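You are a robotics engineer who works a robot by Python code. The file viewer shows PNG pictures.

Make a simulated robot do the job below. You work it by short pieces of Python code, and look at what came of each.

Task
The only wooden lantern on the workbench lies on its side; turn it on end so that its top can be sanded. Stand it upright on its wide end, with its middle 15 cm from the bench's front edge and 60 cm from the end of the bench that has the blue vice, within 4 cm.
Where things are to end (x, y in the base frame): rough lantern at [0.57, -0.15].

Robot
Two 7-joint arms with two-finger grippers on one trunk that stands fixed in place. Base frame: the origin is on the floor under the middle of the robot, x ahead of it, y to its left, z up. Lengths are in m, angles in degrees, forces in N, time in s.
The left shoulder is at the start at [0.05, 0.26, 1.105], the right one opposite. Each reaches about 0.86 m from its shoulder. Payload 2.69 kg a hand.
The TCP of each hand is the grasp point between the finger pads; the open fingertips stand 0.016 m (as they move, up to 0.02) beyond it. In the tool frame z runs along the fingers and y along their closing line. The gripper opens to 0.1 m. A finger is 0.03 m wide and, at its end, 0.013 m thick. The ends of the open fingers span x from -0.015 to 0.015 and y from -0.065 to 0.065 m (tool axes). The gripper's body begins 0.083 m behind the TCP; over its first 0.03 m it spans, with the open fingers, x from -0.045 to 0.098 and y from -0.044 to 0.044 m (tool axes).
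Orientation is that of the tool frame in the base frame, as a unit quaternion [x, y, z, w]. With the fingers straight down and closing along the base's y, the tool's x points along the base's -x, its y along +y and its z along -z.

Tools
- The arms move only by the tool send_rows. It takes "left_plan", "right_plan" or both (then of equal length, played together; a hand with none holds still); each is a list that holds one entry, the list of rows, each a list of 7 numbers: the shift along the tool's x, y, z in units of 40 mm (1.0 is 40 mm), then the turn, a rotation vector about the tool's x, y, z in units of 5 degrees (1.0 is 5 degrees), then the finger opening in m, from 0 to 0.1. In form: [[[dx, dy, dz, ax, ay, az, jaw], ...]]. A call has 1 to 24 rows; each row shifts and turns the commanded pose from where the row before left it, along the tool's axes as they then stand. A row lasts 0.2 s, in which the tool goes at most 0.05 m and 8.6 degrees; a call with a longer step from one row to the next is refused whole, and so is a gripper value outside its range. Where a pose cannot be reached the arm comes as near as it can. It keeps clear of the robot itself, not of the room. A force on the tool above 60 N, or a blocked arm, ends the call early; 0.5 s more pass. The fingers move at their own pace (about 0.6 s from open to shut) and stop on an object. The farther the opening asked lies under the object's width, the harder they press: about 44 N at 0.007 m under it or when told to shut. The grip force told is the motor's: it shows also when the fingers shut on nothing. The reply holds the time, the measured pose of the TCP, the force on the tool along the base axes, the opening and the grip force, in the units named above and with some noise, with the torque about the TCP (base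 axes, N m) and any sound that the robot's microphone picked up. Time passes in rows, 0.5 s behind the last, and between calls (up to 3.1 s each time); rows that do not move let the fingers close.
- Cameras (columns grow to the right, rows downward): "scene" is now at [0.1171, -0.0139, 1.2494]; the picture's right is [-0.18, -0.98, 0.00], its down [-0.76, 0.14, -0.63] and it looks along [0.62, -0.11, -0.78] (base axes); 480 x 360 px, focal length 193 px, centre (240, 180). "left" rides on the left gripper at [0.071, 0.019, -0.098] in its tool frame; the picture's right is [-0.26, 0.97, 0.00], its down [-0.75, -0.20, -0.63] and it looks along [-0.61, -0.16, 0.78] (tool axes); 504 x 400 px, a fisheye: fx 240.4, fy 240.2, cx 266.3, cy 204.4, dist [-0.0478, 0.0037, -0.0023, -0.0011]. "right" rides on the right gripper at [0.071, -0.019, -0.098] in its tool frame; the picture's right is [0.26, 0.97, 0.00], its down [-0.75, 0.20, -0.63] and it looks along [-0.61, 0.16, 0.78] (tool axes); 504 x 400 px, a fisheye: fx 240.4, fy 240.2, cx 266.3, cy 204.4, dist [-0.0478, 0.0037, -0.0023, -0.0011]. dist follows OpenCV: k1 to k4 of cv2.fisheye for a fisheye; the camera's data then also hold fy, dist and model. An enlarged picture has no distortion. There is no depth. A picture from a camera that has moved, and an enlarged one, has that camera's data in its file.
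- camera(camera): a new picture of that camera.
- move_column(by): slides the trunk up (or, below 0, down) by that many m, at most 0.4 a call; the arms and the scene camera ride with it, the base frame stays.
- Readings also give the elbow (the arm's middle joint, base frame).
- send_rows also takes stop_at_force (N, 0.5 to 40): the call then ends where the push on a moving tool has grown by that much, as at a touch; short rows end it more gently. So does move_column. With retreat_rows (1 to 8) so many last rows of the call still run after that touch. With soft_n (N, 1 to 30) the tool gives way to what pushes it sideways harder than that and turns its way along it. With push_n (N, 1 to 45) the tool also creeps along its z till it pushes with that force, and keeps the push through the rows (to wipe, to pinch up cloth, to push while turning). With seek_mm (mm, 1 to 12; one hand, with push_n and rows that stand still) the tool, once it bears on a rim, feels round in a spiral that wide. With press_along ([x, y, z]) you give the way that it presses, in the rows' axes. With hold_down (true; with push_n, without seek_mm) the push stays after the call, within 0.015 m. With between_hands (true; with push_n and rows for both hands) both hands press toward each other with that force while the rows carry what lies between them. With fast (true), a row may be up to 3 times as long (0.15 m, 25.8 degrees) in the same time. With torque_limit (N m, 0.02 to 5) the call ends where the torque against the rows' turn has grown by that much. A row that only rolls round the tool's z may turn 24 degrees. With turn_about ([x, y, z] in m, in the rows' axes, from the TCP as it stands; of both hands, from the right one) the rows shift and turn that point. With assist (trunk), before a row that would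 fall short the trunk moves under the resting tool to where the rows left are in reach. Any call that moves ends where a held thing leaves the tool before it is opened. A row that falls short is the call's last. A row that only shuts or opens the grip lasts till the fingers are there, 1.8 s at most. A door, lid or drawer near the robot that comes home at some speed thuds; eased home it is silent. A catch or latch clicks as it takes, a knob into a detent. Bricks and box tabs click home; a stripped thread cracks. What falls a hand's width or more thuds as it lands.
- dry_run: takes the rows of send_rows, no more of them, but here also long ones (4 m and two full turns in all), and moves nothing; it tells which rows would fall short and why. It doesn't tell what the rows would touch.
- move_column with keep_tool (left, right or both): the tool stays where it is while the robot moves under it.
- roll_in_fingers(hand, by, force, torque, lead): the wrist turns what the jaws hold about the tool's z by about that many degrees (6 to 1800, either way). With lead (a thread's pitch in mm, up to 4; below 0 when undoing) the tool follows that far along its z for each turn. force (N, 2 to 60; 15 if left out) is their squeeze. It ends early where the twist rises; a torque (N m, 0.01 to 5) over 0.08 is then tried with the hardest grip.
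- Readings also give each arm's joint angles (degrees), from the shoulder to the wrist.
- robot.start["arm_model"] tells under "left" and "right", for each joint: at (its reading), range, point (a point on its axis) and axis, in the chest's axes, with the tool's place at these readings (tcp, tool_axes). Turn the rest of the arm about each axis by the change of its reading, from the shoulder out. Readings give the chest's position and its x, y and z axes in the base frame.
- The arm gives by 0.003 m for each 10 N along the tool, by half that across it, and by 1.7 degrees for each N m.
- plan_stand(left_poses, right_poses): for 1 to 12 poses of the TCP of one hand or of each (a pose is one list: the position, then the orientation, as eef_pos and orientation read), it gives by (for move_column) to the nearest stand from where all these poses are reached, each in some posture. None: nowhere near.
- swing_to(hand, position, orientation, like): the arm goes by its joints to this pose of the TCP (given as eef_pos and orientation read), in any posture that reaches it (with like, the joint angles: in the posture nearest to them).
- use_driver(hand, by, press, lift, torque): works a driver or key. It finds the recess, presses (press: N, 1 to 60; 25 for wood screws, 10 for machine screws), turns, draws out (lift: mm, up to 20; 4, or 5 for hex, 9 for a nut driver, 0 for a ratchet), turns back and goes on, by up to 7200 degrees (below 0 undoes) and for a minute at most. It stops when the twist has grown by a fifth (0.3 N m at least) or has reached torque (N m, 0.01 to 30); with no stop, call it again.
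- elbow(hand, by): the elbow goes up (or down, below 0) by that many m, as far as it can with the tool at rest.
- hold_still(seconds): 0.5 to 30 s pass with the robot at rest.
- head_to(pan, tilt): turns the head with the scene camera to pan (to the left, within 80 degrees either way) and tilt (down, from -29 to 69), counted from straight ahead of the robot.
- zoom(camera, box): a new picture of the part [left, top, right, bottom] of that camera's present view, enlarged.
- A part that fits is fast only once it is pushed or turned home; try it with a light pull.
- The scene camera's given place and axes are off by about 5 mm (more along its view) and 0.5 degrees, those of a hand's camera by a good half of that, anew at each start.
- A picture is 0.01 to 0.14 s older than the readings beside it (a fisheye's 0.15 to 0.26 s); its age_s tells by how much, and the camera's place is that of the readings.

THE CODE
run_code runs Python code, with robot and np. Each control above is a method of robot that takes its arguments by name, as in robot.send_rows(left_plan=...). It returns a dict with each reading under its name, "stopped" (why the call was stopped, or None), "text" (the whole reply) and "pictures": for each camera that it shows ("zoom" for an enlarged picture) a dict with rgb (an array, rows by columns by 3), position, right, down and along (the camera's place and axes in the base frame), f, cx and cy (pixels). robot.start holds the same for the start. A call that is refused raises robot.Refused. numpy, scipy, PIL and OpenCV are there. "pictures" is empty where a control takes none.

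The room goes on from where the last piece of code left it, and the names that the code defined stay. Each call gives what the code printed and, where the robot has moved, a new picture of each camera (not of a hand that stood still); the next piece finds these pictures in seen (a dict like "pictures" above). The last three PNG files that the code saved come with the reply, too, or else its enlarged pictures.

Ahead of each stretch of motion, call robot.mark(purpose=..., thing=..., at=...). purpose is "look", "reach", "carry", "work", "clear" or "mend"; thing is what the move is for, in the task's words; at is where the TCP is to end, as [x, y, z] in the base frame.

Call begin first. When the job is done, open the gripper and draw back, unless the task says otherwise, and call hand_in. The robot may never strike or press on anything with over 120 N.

Request:
begin()

```text
The code runs in /workdir/runs/start0.
time_s: 0.0
left_eef_pos: [0.4398, 0.0769, 1.1906]
left_orientation: [0.0, 1.0, 0.0, 0.001]
left_ft_force: [-0.1, -0.4, 0.3]
left_ft_torque: [0.02, 0.0, 0.0]
left_finger_gap: 0.0998
left_grip_force: 0.2
left_joint angles: [116.0, 18.2, -74.6, 82.0, -66.6, 115.2, -107.5]
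left_elbow: [0.3365, 0.3425, 1.2503]
right_eef_pos: [0.3496, -0.2754, 1.1958]
right_orientation: [0.001, 1.0, -0.001, 0.0]
right_ft_force: [0.0, -0.1, 0.9]
right_ft_torque: [-0.04, -0.01, -0.01]
right_finger_gap: 0.1
right_grip_force: 0.0
right_joint angles: [-12.9, 134.0, 47.1, 106.6, -40.4, 98.8, -135.3]
right_elbow: [0.1181, -0.4867, 1.334]
trunk travel left (down, up): [-0.163, 0.159]
chest position: [0.0002, 0.001, 1.1053]
chest axes: [[1.0, -0.0004, 0.0], [0.0004, 1.0, 0.0], [0.0, 0.0, 1.0]]
head pan, tilt: [-10.2, 50.9]
at 0 s; pictures: scene, right, left
```

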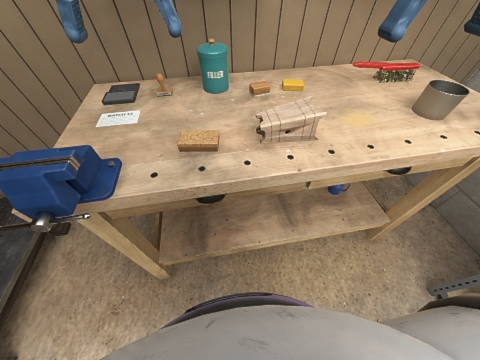

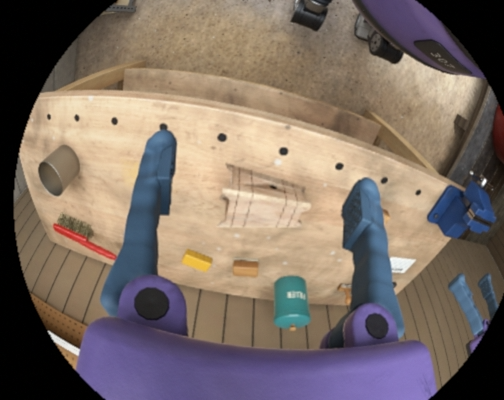

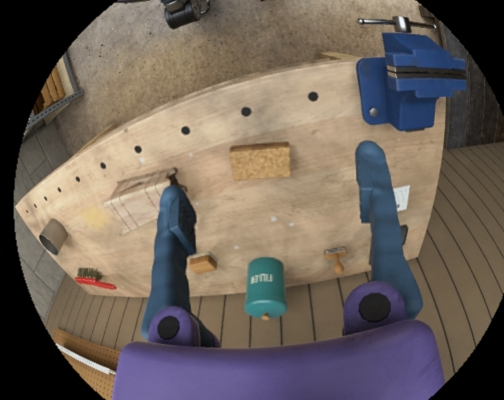

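```python
from PIL import Image
import cv2
S=robot.start
print(S.keys())
for k,v in S['pictures'].items():
    print(k,{a:b for a,b in v.items() if a!='rgb'})
print(S['arm_model'])
zs=robot.zoom(camera='scene',box=[240,85,340,160])
zr=robot.zoom(camera='right',box=[205,145,325,245])
zl=robot.zoom(camera='left',box=[90,150,210,250])
for z in (zs,zr,zl):
    print({a:b for a,b in z['pictures']['zoom'].items() if a!='rgb'}, z['pictures']['zoom']['rgb'].shape)
```

```text
dict_keys(['stopped', 'text', 'time_s', 'left_eef_pos', 'left_orientation', 'left_ft_force', 'left_ft_torque', 'left_finger_gap', 'left_grip_force', 'left_joint angles', 'left_elbow', 'right_eef_pos', 'right_orientation', 'right_ft_force', 'right_ft_torque', 'right_finger_gap', 'right_grip_force', 'right_joint angles', 'right_elbow', 'trunk travel left (down, up)', 'chest position', 'chest axes', 'head pan, tilt', 'pictures', 'arm_model'])
scene {'position': array([ 0.1171, -0.0139,  1.2494]), 'right': array([-0.1767, -0.9843,  0.    ]), 'down': array([-0.7638,  0.1372, -0.6307]), 'along': array([ 0.6207, -0.1115, -0.7761]), 'f': 192.7, 'cx': 240.0, 'cy': 180.0, 'age_s': 0.032}
right {'position': array([ 0.2787, -0.2938,  1.2947]), 'right': array([-2.555e-01,  9.668e-01,  8.000e-04]), 'down': array([0.7503, 0.1978, 0.6309]), 'along': array([ 0.6098,  0.1618, -0.7759]), 'f': 240.4, 'cx': 266.3, 'cy': 204.4, 'fy': 240.2, 'dist': array([-0.0478,  0.0037, -0.0023, -0.0011]), 'model': 'fisheye', 'age_s': 0.204}
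left {'position': array([0.3673, 0.0962, 1.2866]), 'right': array([ 0.2587,  0.9659, -0.    ]), 'down': array([ 0.7503, -0.201 ,  0.6297]), 'along': array([ 0.6083, -0.1629, -0.7768]), 'f': 240.4, 'cx': 266.3, 'cy': 204.4, 'fy': 240.2, 'dist': array([-0.0478,  0.0037, -0.0023, -0.0011]), 'model': 'fisheye', 'age_s': 0.247}
{'left': {'at': [116.03, 18.18, -74.58, 81.96, -66.55, 115.16, -107.5], 'range': [[-66.0, 170.0], [-23.0, 147.0], [-147.0, 147.0], [2.0, 144.0], [-164.0, 164.0], [-115.0, 115.0], [-172.0, 172.0]], 'point': [[0.05, 0.1914, 0.0], [0.05, 0.26, 0.0], [0.1345, 0.2909, 0.0413], [0.3348, 0.3447, 0.145], [0.3791, 0.265, 0.1958], [0.4382, 0.0772, 0.2884], [0.4382, 0.0772, 0.2334]], 'axis': [[0.0, -1.0, 0.0], [-0.4388, 0.0, 0.8986], [-0.8537, -0.3121, -0.4169], [0.4976, -0.2527, -0.8298], [-0.2716, 0.8632, -0.4257], [0.9538, 0.3005, 0.0009], [-0.001, 0.0002, 1.0]], 'slides': [False, False, False, False, False, False, False], 'tcp': [0.4384, 0.0771, 0.0834], 'tool_axes': [[-1.0, 0.0001, -0.001], [0.0001, 1.0, -0.0002], [0.001, -0.0002, -1.0]]}, 'right': {'at': [-12.9, 134.02, 47.15, 106.6, -40.42, 98.77, -135.3], 'range': [[-66.0, 170.0], [-23.0, 147.0], [-147.0, 147.0], [2.0, 144.0], [-164.0, 164.0], [-115.0, 115.0], [-172.0, 172.0]], 'point': [[0.05, -0.1914, 0.0], [0.05, -0.26, 0.0], [0.0654, -0.3312, 0.0671], [0.1168, -0.4871, 0.2308], [0.1963, -0.427, 0.2615], [0.3495, -0.276, 0.2949], [0.3495, -0.276, 0.2399]], 'axis': [[0.0, -1.0, 0.0], [-0.9747, 0.0, 0.2233], [0.1552, -0.7191, 0.6773], [-0.6054, 0.4726, 0.6405], [0.7038, 0.6937, 0.1534], [-0.7019, 0.7122, -0.0003], [0.0008, 0.0004, -1.0]], 'slides': [False, False, False, False, False, False, False], 'tcp': [0.3496, -0.2759, 0.0899], 'tool_axes': [[-1.0, 0.0021, -0.0008], [0.0021, 1.0, 0.0004], [0.0008, 0.0004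, -1.0]]}}
{'position': array([ 0.1171, -0.0139,  1.2494]), 'right': array([-0.1767, -0.9843,  0.    ]), 'down': array([-0.7638,  0.1372, -0.6307]), 'along': array([ 0.6207, -0.1115, -0.7761]), 'f': 925.0, 'cx': 0.0, 'cy': 456.0, 'age_s': 0.032} (360, 480, 3)
{'position': array([ 0.2787, -0.2938,  1.2947]), 'right': array([-2.555e-01,  9.668e-01,  8.000e-04]), 'down': array([0.7503, 0.1978, 0.6309]), 'along': array([ 0.6098,  0.1618, -0.7759]), 'f': 961.8, 'cx': 257.7, 'cy': 292.6, 'age_s': 0.204} (504, 504, 3)
{'position': array([0.3673, 0.0962, 1.2866]), 'right': array([ 0.2587,  0.9659, -0.    ]), 'down': array([ 0.7503, -0.201 ,  0.6297]), 'along': array([ 0.6083, -0.1629, -0.7768]), 'f': 693.9, 'cx': 669.8, 'cy': 269.2, 'age_s': 0.247} (504, 504, 3)
at 0 s; pictures: 002_zoom.png, 003_zoom.png, 004_zoom.png
```

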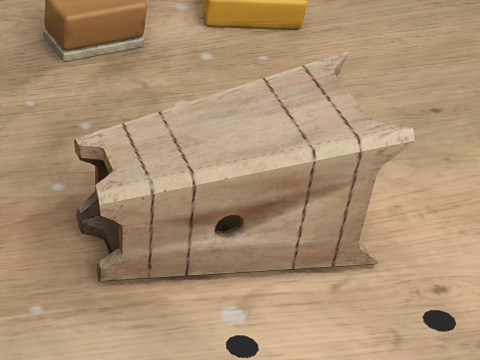

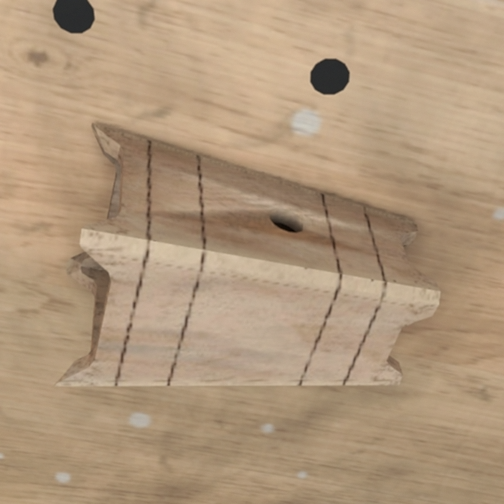

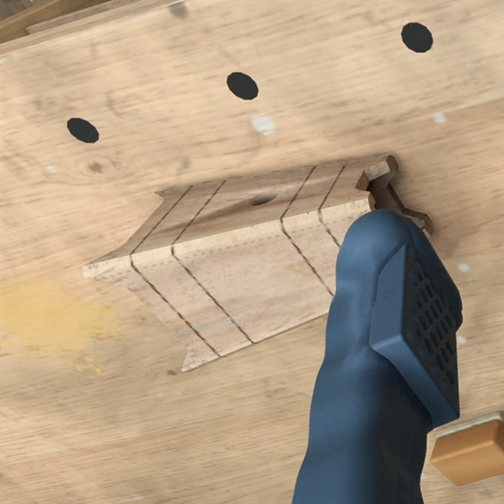

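```python
from scipy.spatial.transform import Rotation as Rot
np.set_printoptions(precision=4,suppress=True)
def ray(c,u,v):
    if c.get('model')=='fisheye':
        K=np.array([[c['f'],0,c['cx']],[0,c['fy'],c['cy']],[0,0,1.]])
        x,y=cv2.fisheye.undistortPoints(np.array([[[u,v]]],float),K,np.array(c['dist'],float))[0,0]
    else:
        x=(u-c['cx'])/c['f'];y=(v-c['cy'])/c['f']
    d=np.array(c['along'])+x*np.array(c['right'])+y*np.array(c['down'])
    return np.array(c['position']),d/np.linalg.norm(d)
def tri(obs):
    A=np.zeros((3,3));b=np.zeros(3);rs=[]
    for c,u,v in obs:
        o,d=ray(c,u,v);M=np.eye(3)-np.outer(d,d);A+=M;b+=M@o;rs.append((o,M))
    p=np.linalg.solve(A,b)
    return p,[round(float(np.linalg.norm(M@(p-o))),4) for o,M in rs]
def onz(c,u,v,z):
    o,d=ray(c,u,v);return o+d*(z-o[2])/d[2]
def proj(c,p):
    q=np.array(p)-c['position'];x,y,z=q@c['right'],q@c['down'],q@c['along']
    if c.get('model')=='fisheye':
        K=np.array([[c['f'],0,c['cx']],[0,c['fy'],c['cy']],[0,0,1.]])
        return cv2.fisheye.distortPoints(np.array([[[x/z,y/z]]]),K,np.array(c['dist'],float))[0,0]
    return np.array([c['cx']+c['f']*x/z,c['cy']+c['f']*y/z])
Zs,Zr,Zl=[z['pictures']['zoom'] for z in (zs,zr,zl)]
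pts={'FTW':[(Zs,413,133),(Zr,81,240),(Zl,84,271)],
'BTW':[(Zs,347,54),(Zr,57,384),(Zl,182,372)],
'FBW':[(Zs,377,263),(Zr,93,123),(Zl,155,192)],
'FTN':[(Zs,99,195),(Zr,438,298)],
'BTN':[(Zs,76,141),(Zr,400,383)],
'FBN':[(Zs,100,280),(Zr,415,220),(Zl,392,155)],
'hole':[(Zs,229,225),(Zr,286,222),(Zl,263,200)],
'dog1':[(Zs,242,346),(Zr,330,76),(Zl,242,86)],
'dog2':[(Zs,439,320),(Zr,74,14),(Zl,83,130)],
'spot':[(Zs,233,316),(Zr,306,122),(Zl,263,125)],
}
P={}
for k,o in pts.items():
    P[k],e=tri(o);print(k,P[k],e, tri(o[1:])[0] if len(o)>2 else '')
Image.fromarray(S['pictures']['scene']['rgb']).resize((1440,1080),Image.LANCZOS).save('s.png')
Image.fromarray(S['pictures']['left']['rgb']).resize((1260,1000),Image.LANCZOS).save('l.png')
Image.fromarray(S['pictures']['right']['rgb']).resize((1260,1000),Image.LANCZOS).save('r.png')
```

```text
FTW [ 0.525  -0.3079  0.9699] [0.0068, 0.0034, 0.0041] [ 0.5273 -0.3046  0.9686]
BTW [ 0.6109 -0.3071  0.9716] [0.0067, 0.0038, 0.0044] [ 0.6127 -0.3036  0.9716]
FBW [ 0.5221 -0.3154  0.8825] [0.0067, 0.0038, 0.0047] [ 0.5241 -0.3122  0.8815]
FTN [ 0.5294 -0.1416  0.9498] [0.002, 0.002] 
BTN [ 0.5835 -0.1408  0.9506] [0.0032, 0.0032] 
FBN [ 0.5379 -0.1442  0.8816] [0.0068, 0.0043, 0.0055] [ 0.5396 -0.1404  0.8807]
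hole [ 0.5306 -0.2168  0.9184] [0.0062, 0.0037, 0.0046] [ 0.5322 -0.2135  0.9182]
dog1 [ 0.4713 -0.2114  0.8788] [0.0066, 0.004, 0.0051] [ 0.473  -0.2079  0.8782]
dog2 [ 0.4716 -0.3322  0.8779] [0.0068, 0.0037, 0.0048] [ 0.4737 -0.3293  0.8762]
spot [ 0.498  -0.2154  0.8779] [0.0068, 0.0042, 0.0052] [ 0.4997 -0.2118  0.878 ]
at 0 s; pictures: s.png, l.png, r.png
```

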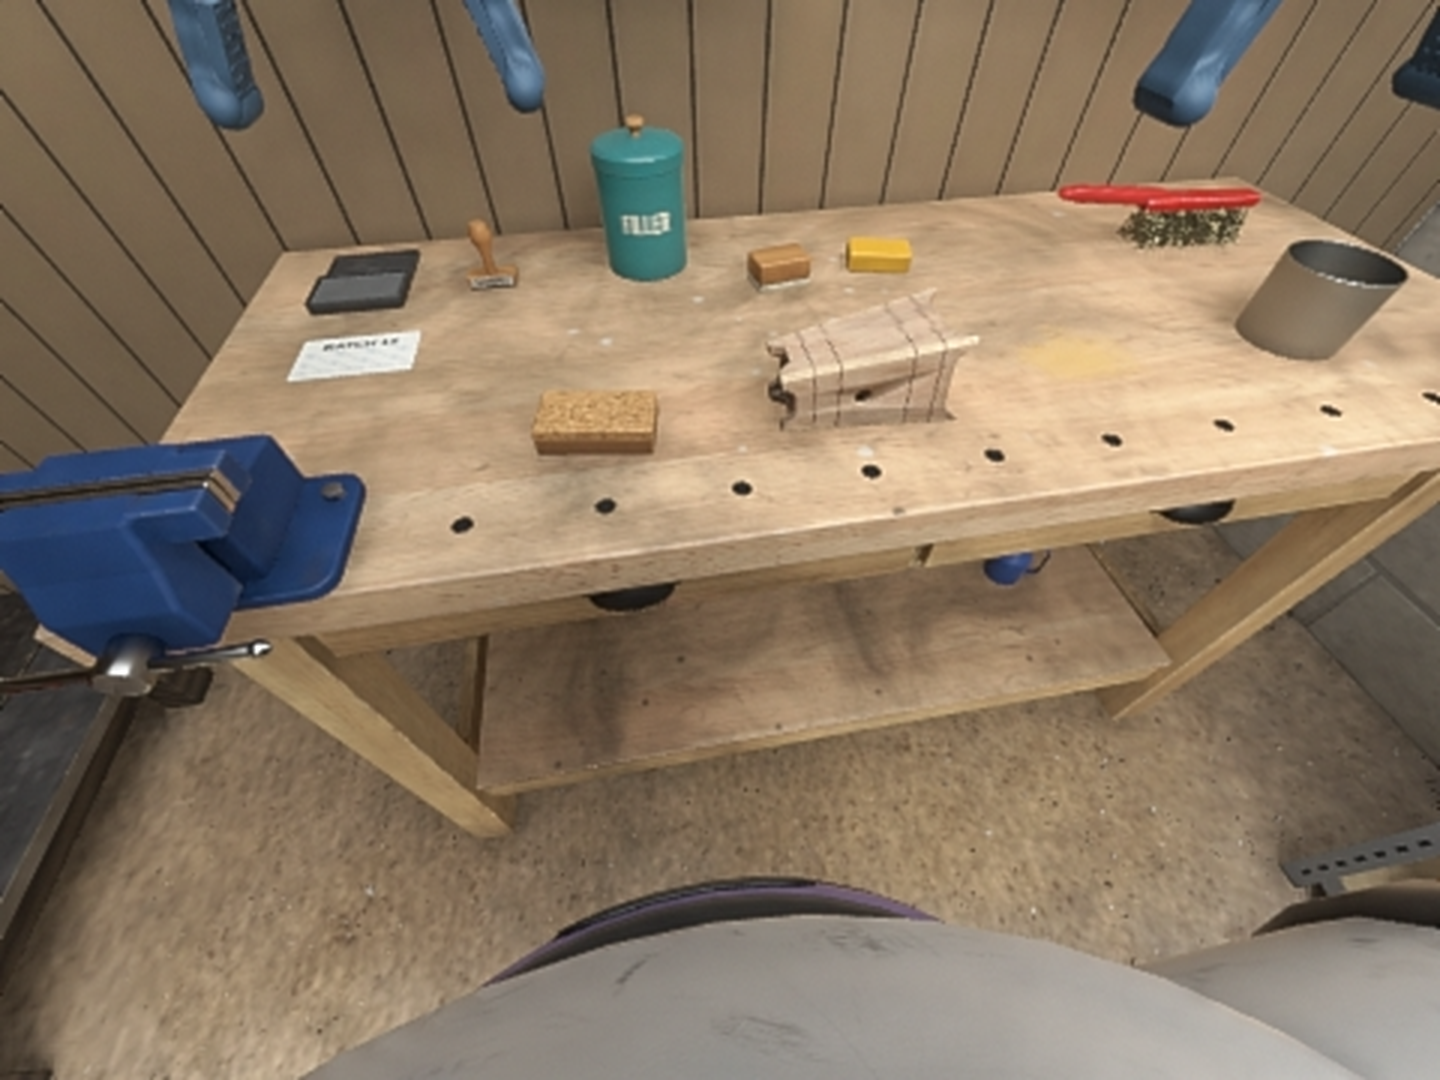

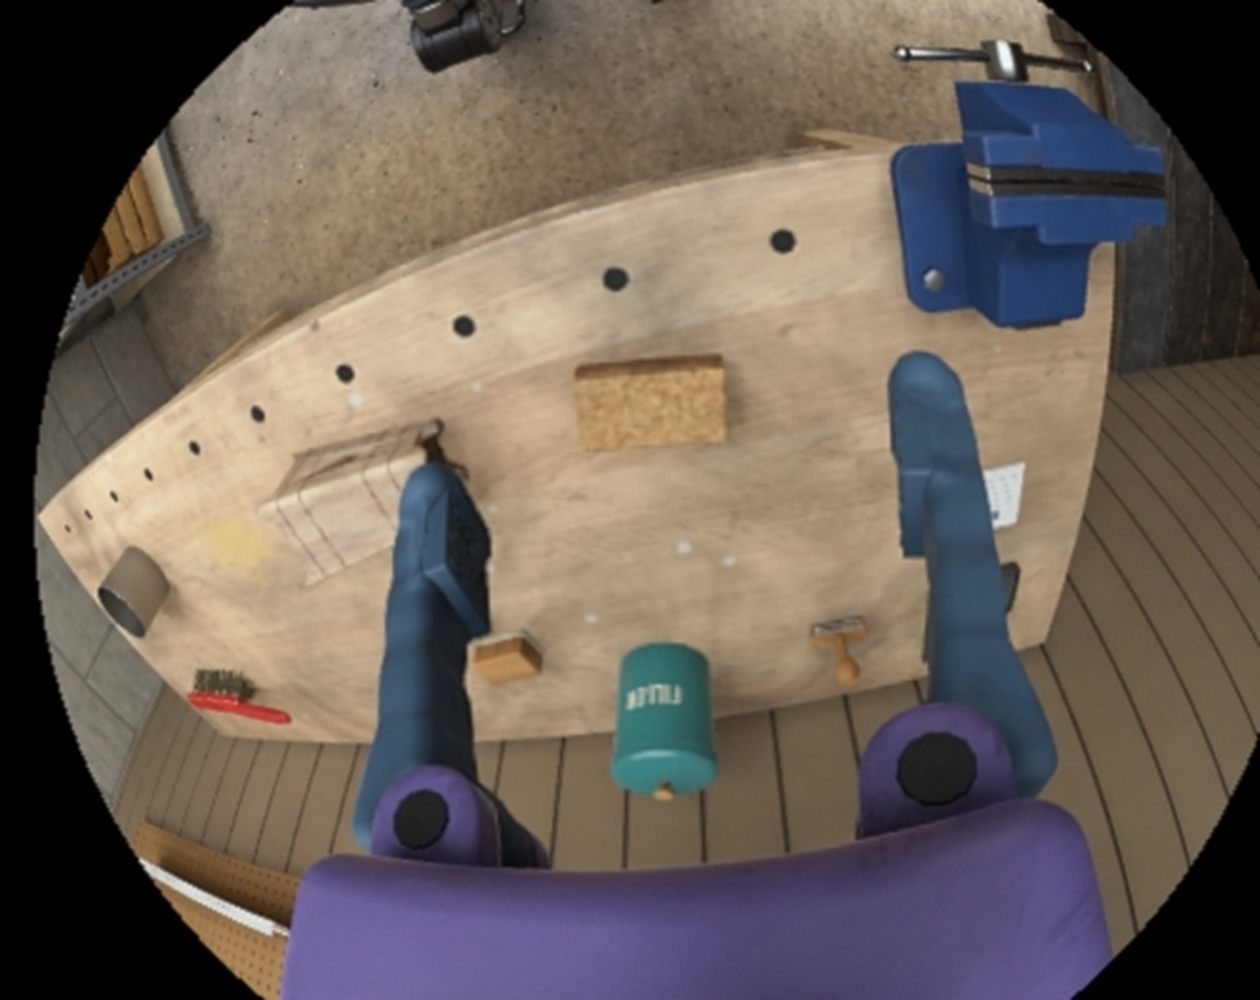

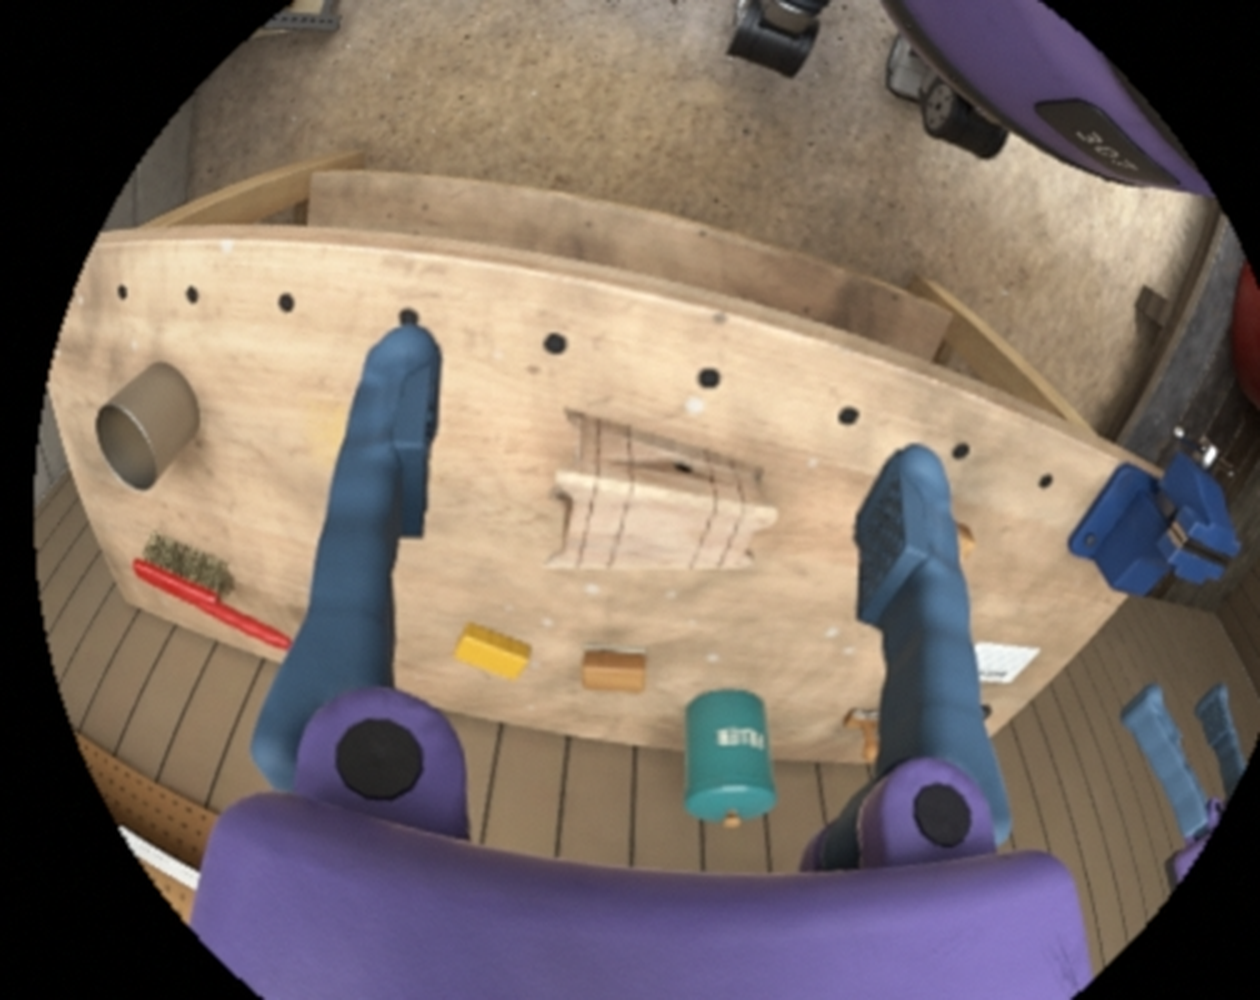

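```python
sc,lc,rc=[S['pictures'][k] for k in ('scene','left','right')]
for u,v in [(400,585),(800,527),(1200,470)]: print('front',onz(sc,u/3,v/3,.878))
for u,v in [(285,251),(165,440)]: print('left end',onz(sc,u/3,v/3,.878))
for u,v in [(1110,370),(1046,642),(850,152),(600,200)]: print('L',onz(lc,u/2.5,v/2.5,.878))
for n,(u,v) in dict(cork1=(537,453),cork2=(655,451),can=(648,279),brown=(782,288),yel=(878,272),pot=(1290,357),back=(800,212)).items(): print(n,onz(sc,u/3,v/3,.878))
print('cork top',tri([(sc,657/3,392/3),(lc,585/2.5,450/2.5)]),tri([(sc,541/3,392/3),(lc,726/2.5,441/2.5)]))
print('can top',tri([(sc,635/3,120/3),(lc,664/2.5,793/2.5),(rc,732/2.5,820/2.5)]))
a=robot.zoom(camera='scene',box=[248,105,298,150])['pictures']['zoom']
b=robot.zoom(camera='right',box=[262,170,322,235])['pictures']['zoom']
c=robot.zoom(camera='right',box=[210,158,280,233])['pictures']['zoom']
for n,z in zip('abc',(a,b,c)):
    im=Image.fromarray(z['rgb']);print(im.size);im.resize((im.width*2,im.height*2),Image.LANCZOS).save(n+'.png')
```

```text
front [0.4137 0.1859 0.878 ]
front [ 0.4161 -0.1362  0.878 ]
front [ 0.4178 -0.5157  0.878 ]
left end [1.0323 0.4379 0.878 ]
left end [0.6307 0.437  0.878 ]
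L [0.6312 0.4517 0.878 ]
L [1.0427 0.4505 0.878 ]
L [0.4193 0.2103 0.878 ]
L [0.4173 0.0373 0.878 ]
cork1 [0.5487 0.0839 0.878 ]
cork2 [ 0.5318 -0.0259  0.878 ]
can [ 0.8636 -0.0523  0.878 ]
brown [ 0.8098 -0.2191  0.878 ]
yel [ 0.8285 -0.3549  0.878 ]
pot [ 0.5605 -0.739   0.878 ]
back [ 1.0314 -0.303   0.878 ]
cork top (array([ 0.6017, -0.0347,  0.8913]), [0.0024, 0.0024]) (array([0.6182, 0.0771, 0.8958]), [0.0, 0.0])
can top (array([ 0.9013, -0.0522,  1.042 ]), [0.005, 0.0035, 0.0019])
(480, 360)
(504, 504)
(504, 504)
at 0 s; pictures: a.png, b.png, c.png
```

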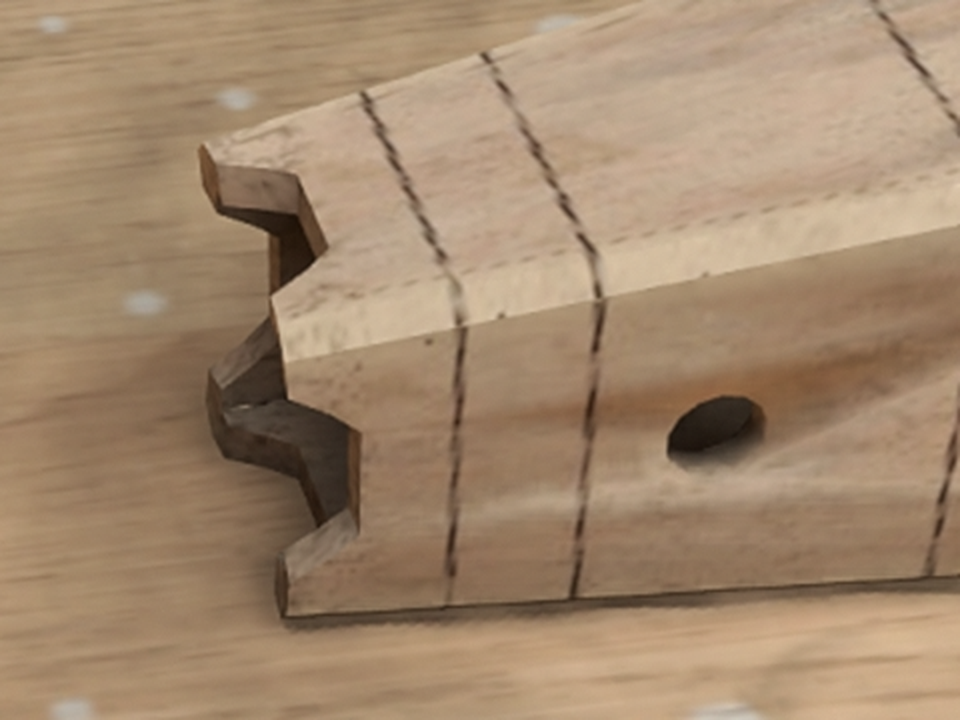

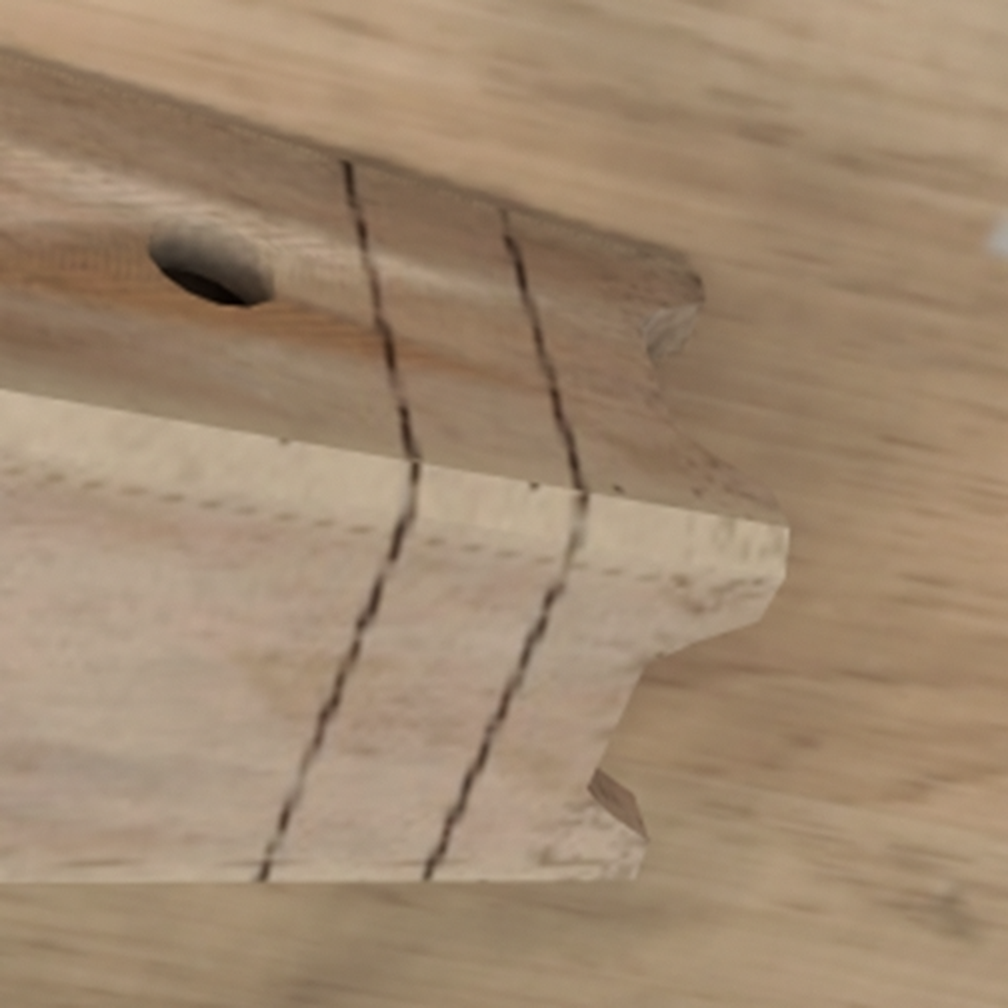

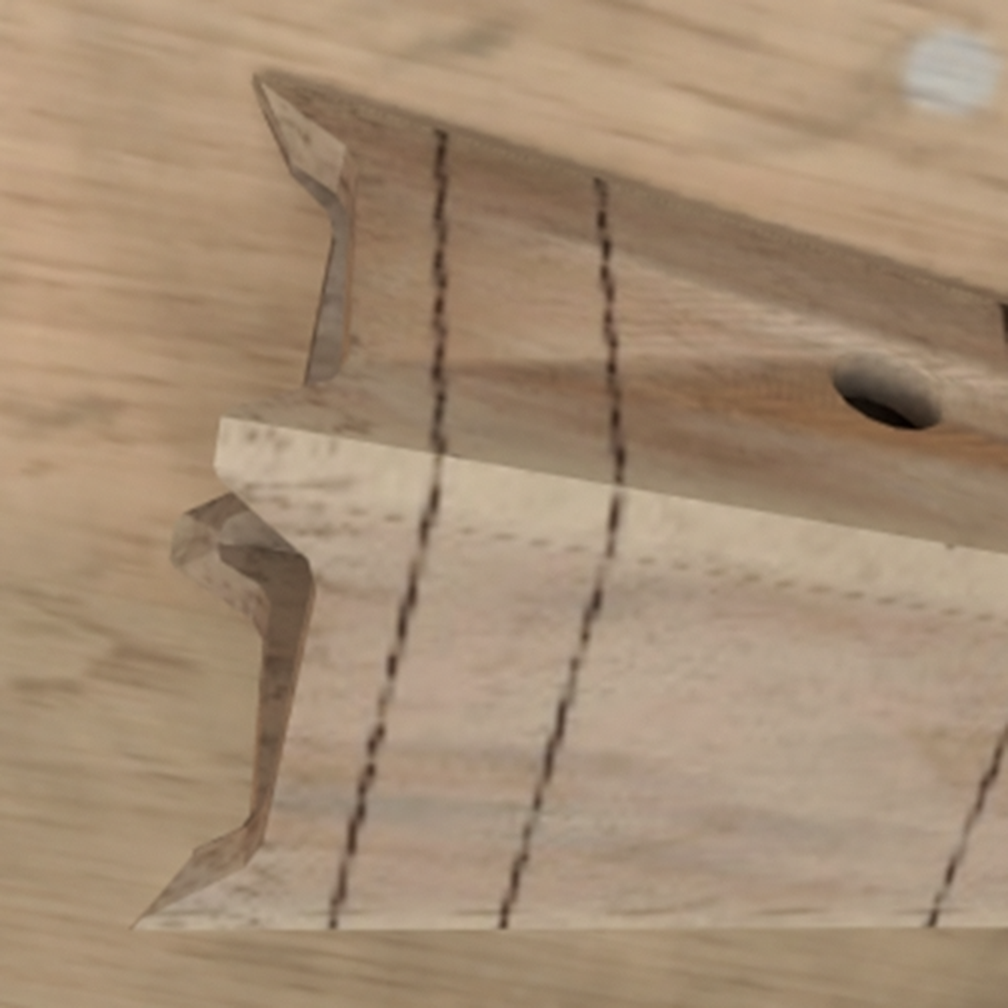

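```python
f1=robot.zoom(camera='right',box=[434,262,504,362])['pictures']['zoom']
f2=robot.zoom(camera='right',box=[80,110,420,370])['pictures']['zoom']
f3=robot.zoom(camera='scene',box=[40,0,200,60])['pictures']['zoom']
for n,z in zip('abc',(f1,f2,f3)):
    im=Image.fromarray(z['rgb']);print(im.size);im.resize((im.width*2,im.height*2),Image.LANCZOS).save(n+'.png')
Rr=Rot.from_quat(S['right_orientation']).as_matrix();pr=np.array(S['right_eef_pos'])
def tool_x(c,u,v,x):
    o,d=ray(c,u,v);o=Rr.T@(o-pr);d=Rr.T@d
    return o+d*(x-o[0])/d[0]
for n,(u,v) in dict(pivA=(378,760),pivB=(942,815),tipA=(410,326),tipB=(917,446),padA1=(437,365),padA2=(425,445),padA3=(422,535),padB1=(902,470),padB2=(922,550),padB3=(875,625),padB4=(858,520),inA=(392,680),inB=(895,760)).items():
    print(n,[tool_x(rc,u/2.5,v/2.5,x) for x in (-.015,0,.015,.025)])
```

```text
(504, 504)
(504, 504)
(480, 360)
pivA [array([-0.015 , -0.0407, -0.0634]), array([ 0.    , -0.0369, -0.0696]), array([ 0.015 , -0.033 , -0.0758]), array([ 0.025 , -0.0305, -0.0799])]
pivB [array([-0.015 ,  0.0582, -0.0638]), array([ 0.    ,  0.0448, -0.0699]), array([ 0.015 ,  0.0313, -0.076 ]), array([ 0.025 ,  0.0224, -0.0801])]
tipA [array([-0.015 , -0.085 ,  0.0817]), array([ 0.    , -0.0734,  0.0501]), array([ 0.015 , -0.0618,  0.0186]), array([ 0.025 , -0.0541, -0.0024])]
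tipB [array([-0.015 ,  0.1033,  0.0805]), array([0.    , 0.082 , 0.0492]), array([0.015 , 0.0607, 0.0178]), array([ 0.025 ,  0.0465, -0.0031])]
padA1 [array([-0.015 , -0.0664,  0.0576]), array([ 0.    , -0.058 ,  0.0302]), array([ 0.015 , -0.0497,  0.0029]), array([ 0.025 , -0.0442, -0.0153])]
padA2 [array([-0.015 , -0.0559,  0.0168]), array([ 0.    , -0.0494, -0.0034]), array([ 0.015 , -0.0429, -0.0236]), array([ 0.025 , -0.0386, -0.0371])]
padA3 [array([-0.015 , -0.0468, -0.0134]), array([ 0.    , -0.0419, -0.0283]), array([ 0.015 , -0.037 , -0.0432]), array([ 0.025 , -0.0337, -0.0532])]
padB1 [array([-0.015 ,  0.0879,  0.0587]), array([0.    , 0.0692, 0.0312]), array([0.015 , 0.0506, 0.0036]), array([ 0.025 ,  0.0382, -0.0147])]
padB2 [array([-0.015 ,  0.0796,  0.0164]), array([ 0.    ,  0.0624, -0.0037]), array([ 0.015 ,  0.0452, -0.0238]), array([ 0.025 ,  0.0338, -0.0373])]
padB3 [array([-0.015 ,  0.0539, -0.0154]), array([ 0.    ,  0.0412, -0.03  ]), array([ 0.015 ,  0.0285, -0.0446]), array([ 0.025 ,  0.02  , -0.0543])]
padB4 [array([-0.015 ,  0.0598,  0.0238]), array([0.    , 0.046 , 0.0024]), array([ 0.015 ,  0.0323, -0.0191]), array([ 0.025 ,  0.0232, -0.0334])]
inA [array([-0.015 , -0.0423, -0.0483]), array([ 0.    , -0.0382, -0.0571]), array([ 0.015 , -0.0341, -0.066 ]), array([ 0.025 , -0.0313, -0.0719])]
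inB [array([-0.015 ,  0.0497, -0.051 ]), array([ 0.    ,  0.0378, -0.0594]), array([ 0.015 ,  0.0258, -0.0677]), array([ 0.025 ,  0.0178, -0.0733])]
at 0 s; pictures: a.png, b.png, c.png
```

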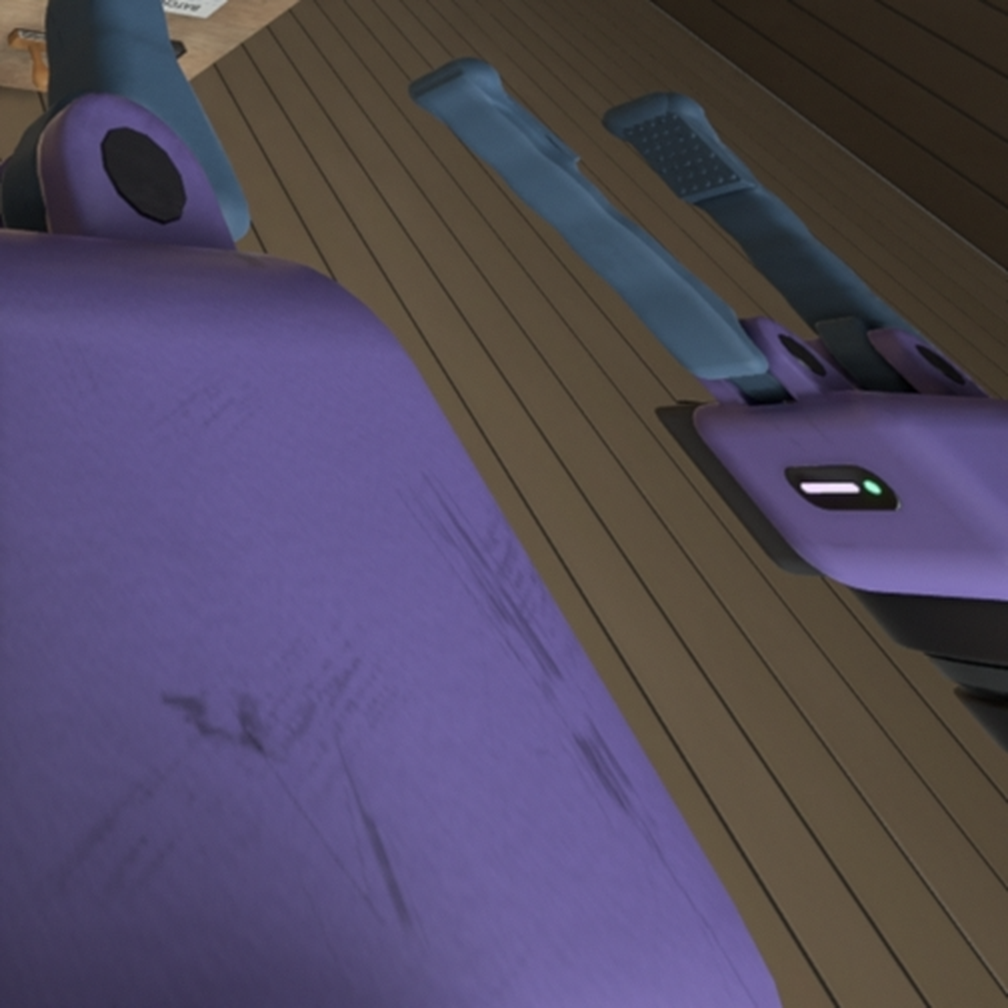

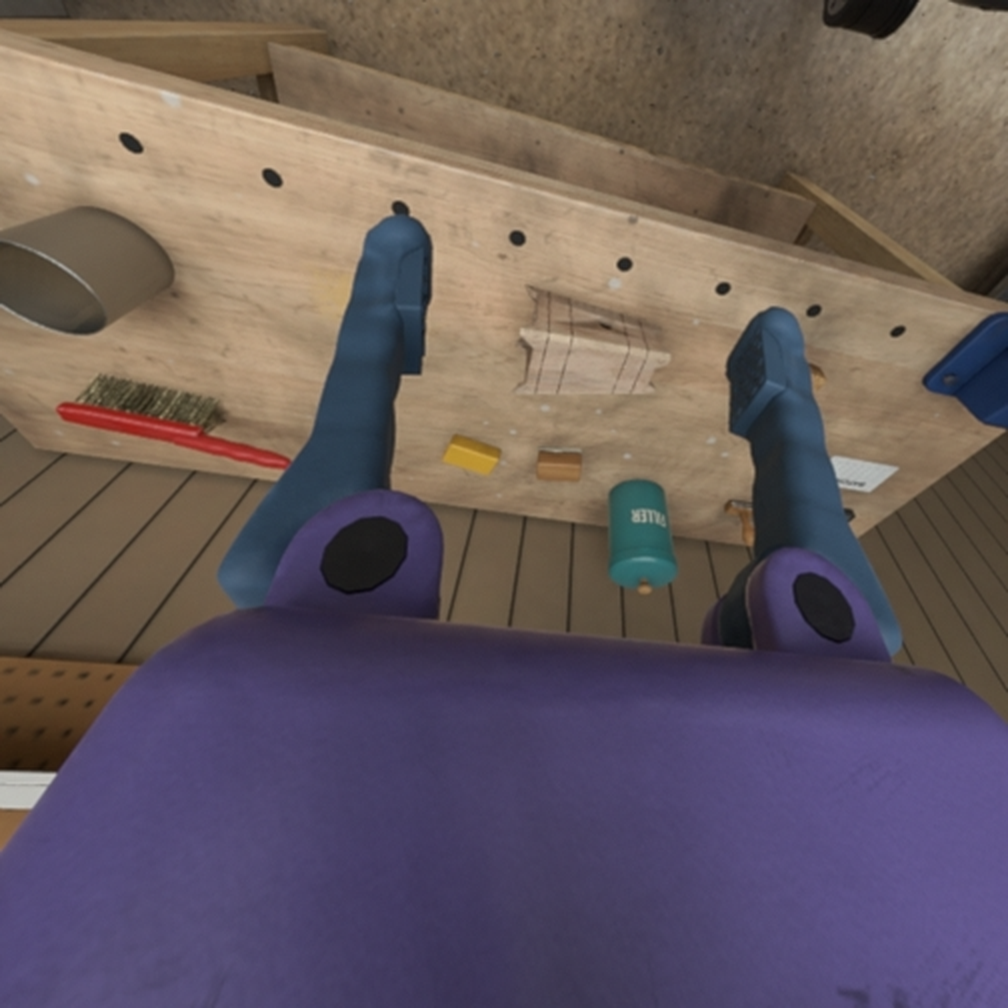

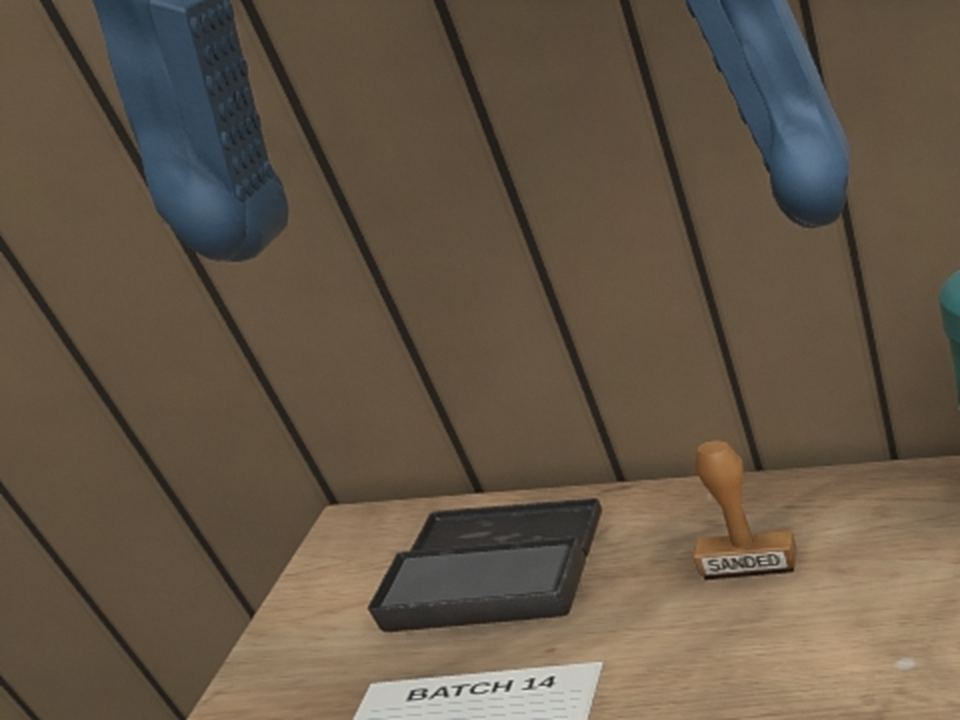

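```python
g1=robot.zoom(camera='right',box=[320,170,410,270])['pictures']['zoom']
g2=robot.zoom(camera='right',box=[115,122,205,222])['pictures']['zoom']
for n,z in zip('ab',(g1,g2)):
    im=Image.fromarray(np.clip(z['rgb'].astype(float)*1.8,0,255).astype(np.uint8));print(im.size);im.resize((im.width*2,im.height*2),Image.LANCZOS).save(n+'.png')
```

```text
(504, 504)
(504, 504)
at 0 s; pictures: a.png, b.png
```

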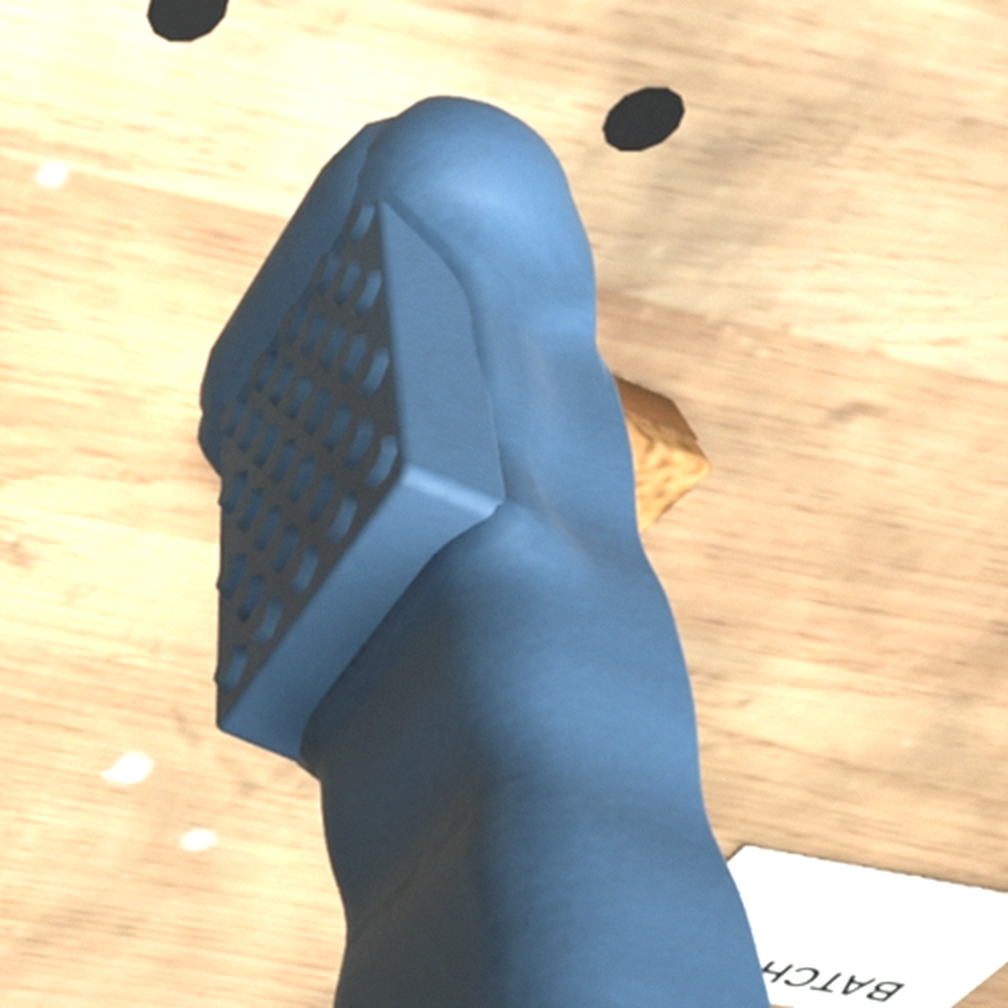

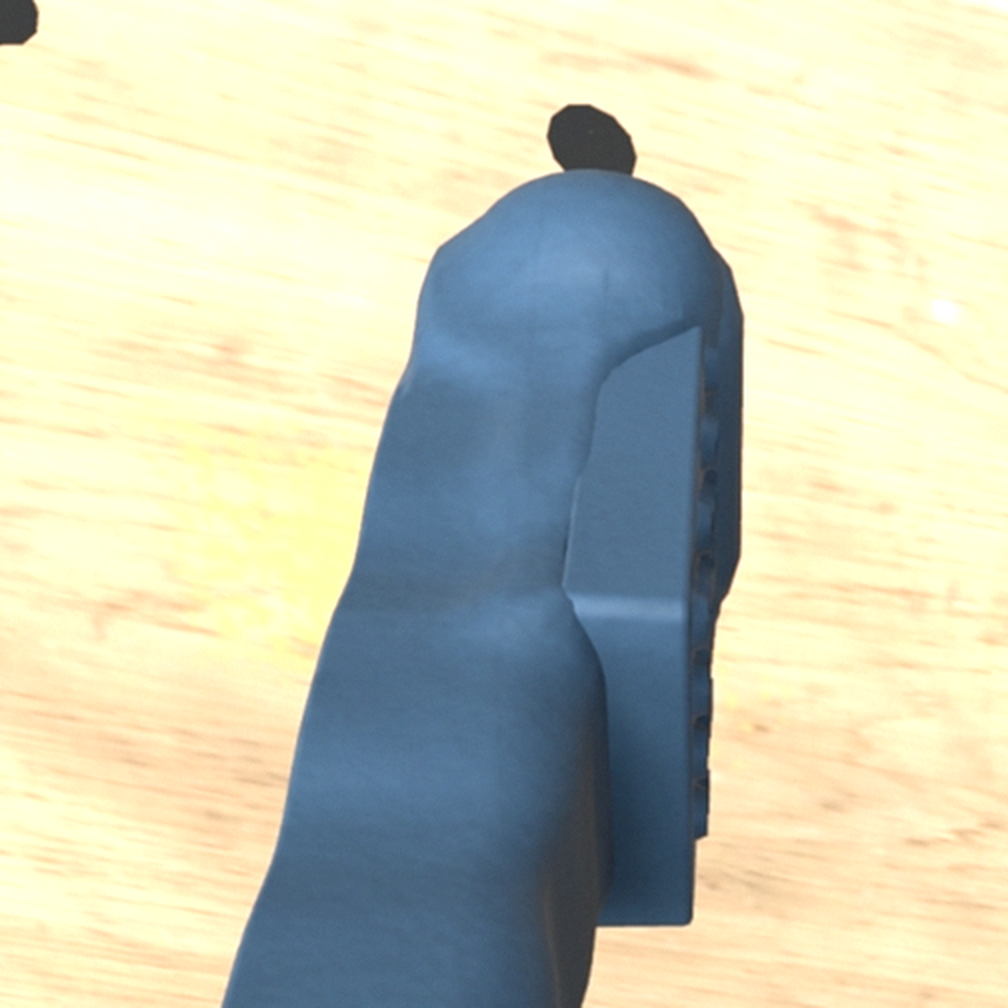

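```python
def mirror_tri(p1,p2):
    rs=[]
    for c,(u,v),m in ((g1,p1,1),(g2,p2,-1)):
        o,d=ray(c,u/2,v/2);o=np.array([.071,-.019,-.098]);d=Rr.T@d
        o=o*[1,m,1];d=d*[1,m,1];rs.append((o,np.eye(3)-np.outer(d,d)))
    p=np.linalg.solve(sum(M for o,M in rs),sum(M@o for o,M in rs))
    return p,np.linalg.norm(rs[0][1]@(p-rs[0][0]))
print('distal near',mirror_tri((382,202),(698,326)))
print('prox near',mirror_tri((404,470),(685,605)))
print('prox far',mirror_tri((218,725),(692,922)))
print('prox near base',mirror_tri((502,503),(566,592)))
print('prox far base',mirror_tri((300,760),(598,925)))
from scipy.optimize import least_squares
# bundle fit: camera corrections + lantern model
def corr(c,e):
    R=Rot.from_rotvec(e[:3]).as_matrix();d=dict(c)
    for k in('right','down','along'): d[k]=R@c[k]
    d['position']=c['position']+e[3:];return d
plane=[[(0,Zs,242,346),(1,Zr,330,76),(2,Zl,242,86)],[(0,Zs,439,320),(1,Zr,74,14),(2,Zl,83,130)],[(0,Zs,233,316),(1,Zr,306,122),(2,Zl,263,125)],
[(0,Zs,36,310),(1,Zr,500,214),(2,Zl,439,118)],[(0,Zs,206,56),(1,Zr,63,477)],[(0,Zs,30,103),(1,Zr,302,475)],[(0,Zs,85,126),(1,Zr,267,428)],
[(0,sc,742/3,488/3),(1,rc,848/2.5,416/2.5),(2,Zl,417,37)],[(0,sc,605/3,506/3),(1,rc,961/2.5,451/2.5),(2,lc,615/2.5,279/2.5)],[(0,sc,462/3,525/3),(1,rc,1046/2.5,481/2.5),(2,lc,782/2.5,241/2.5)],
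[(0,sc,1224/3,425/3),(1,rc,286/2.5,302/2.5),(2,lc,148/2.5,474/2.5)],[(0,sc,606/3,341/3),(1,rc,831/2.5,632/2.5),(2,lc,684/2.5,547/2.5)]]
# lantern features: (end, sa, sb, which) which: 0 = on side face (a=h,b=h-c), 1 = on top/bottom face
feat=[((0,-1,1,0),[(0,Zs,414,141),(1,c,220/2,419/2),(2,Zl,84,266)]),
((0,-1,1,1),[(0,Zs,413,129),(1,c,214/2,468/2),(2,Zl,84,276)]),
((0,1,1,1),[(0,Zs,347,53),(1,c,134/2,929/2),(2,Zl,182,372)]),
((0,-1,-1,0),[(0,Zs,378,263),(1,c,254/2,76/2),(2,Zl,155,192)]),
((1,-1,1,0),[(0,a,284/2,362/2),(1,b,789/2,527/2)]),
((1,-1,1,1),[(0,a,276/2,318/2),(1,b,786/2,577/2)]),
((1,1,1,1),[(0,a,204/2,143/2),(1,b,637/2,879/2)]),
((1,-1,-1,0),[(0,a,287/2,616/2),(1,b,686/2,255/2),(2,Zl,391,154)])]
def lan_frame(m):
    zb,x0,y0,yaw,L,hw,hn,ch=m[:8]
    t=np.arctan((hw-hn)/L)
    R=Rot.from_euler('z',yaw).as_matrix()@Rot.from_euler('x',-t).as_matrix()
    return np.array([x0,y0,zb+hw*np.cos(t)]),R
def lan_pt(m,f):
    zb,x0,y0,yaw,L,hw,hn,ch,k=m
    e,sa,sb,w=f;h=hn if e else hw
    o,R=lan_frame(m)
    return o+R@np.array([sa*(h*k-ch*w),e*L,sb*(h-ch*(1-w))])
def res(x):
    E=x[:18].reshape(3,6);m=x[18:27];pp=x[27:].reshape(-1,2);r=[]
    for i,s in enumerate((1,.6,.6)): r+=list(E[i,:3]/(np.radians(.5)*s))+list(E[i,3:]/(.005*s))
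    def add(p,obs):
        for i,cc,u,v in obs:
            o,d=ray(corr(cc,E[i]),u,v);q=p-o
            r.extend(np.cross(d,q/np.linalg.norm(q))/(.0012 if cc['f']>500 else .003))
    for p,obs in zip(pp,plane): add(np.r_[p,m[0]],obs)
    for f,obs in feat: add(lan_pt(m,f),obs)
    return np.array(r)
x0=np.r_[np.zeros(18),.878,.567,-.31,0,.17,.046,.033,.004,1,np.ravel([onz(o[0][1],o[0][2],o[0][3],.878)[:2] for o in plane])]
sol=least_squares(res,x0,x_scale=.01)
E=sol.x[:18].reshape(3,6);M=sol.x[18:27]
print(sol.cost,len(sol.fun));print(E);print(M,np.degrees(M[3]),np.degrees(np.arctan((M[5]-M[6])/M[4])))
print(np.sqrt(np.diag(np.linalg.inv(sol.jac.T@sol.jac)))[18:27])
print(sol.fun[-60:].reshape(-1,3))
```

```text
distal near (array([0.0126, 0.0527, 0.0081]), np.float64(0.00013006545409103163))
prox near (array([ 0.0117,  0.045 , -0.0182]), np.float64(0.00018768924921318063))
prox far (array([-0.0095,  0.0446, -0.0187]), np.float64(0.00015361747259952155))
prox near base (array([ 0.0121,  0.05  , -0.0198]), np.float64(0.00022915454109172304))
prox far base (array([-0.0086,  0.0488, -0.0211]), np.float64(0.0001880766680901241))
18.88944365801835 180
[[ 0.0038 -0.0044  0.0016  0.003   0.0045 -0.0017]
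 [-0.0003 -0.0032 -0.0029  0.0016 -0.0014 -0.0019]
 [-0.0003  0.0032  0.0008 -0.0027 -0.0002  0.0025]]
[ 0.8786  0.57   -0.3108  0.0003  0.1704  0.0469  0.0322  0.0044  0.9973] 0.016673040892233544 4.946364066864265
[0.005  0.0039 0.0033 0.0041 0.0018 0.0006 0.0004 0.0003 0.0085]
[[ 0.2684  0.032   0.1994]
 [-0.7831 -0.2178 -0.1133]
 [ 0.194  -0.226   0.5308]
 [ 0.0707  0.3789  0.0409]
 [-0.0632 -0.4055  0.4827]
 [-0.5469 -0.6357 -0.2912]
 [-0.3343  0.4065 -0.3609]
 [ 0.4597  0.2054  0.0984]
 [ 0.2348  0.226   0.0705]
 [-0.2238  0.1467 -0.1395]
 [ 0.1983 -0.0578  0.1358]
 [-0.2046 -0.3774 -0.1187]
 [ 0.0111  0.1047  0.0544]
 [-0.0148  1.2973 -0.5687]
 [-0.4481  0.3919 -0.1595]
 [ 0.0416 -0.516   0.2832]
 [-0.52   -0.0475 -0.4927]
 [ 0.1324  0.069   0.1263]
 [ 2.9519 -1.7135  1.2201]
 [-1.6144  0.6013 -1.0432]]
at 0 s; pictures: none, as the robot has not moved
```

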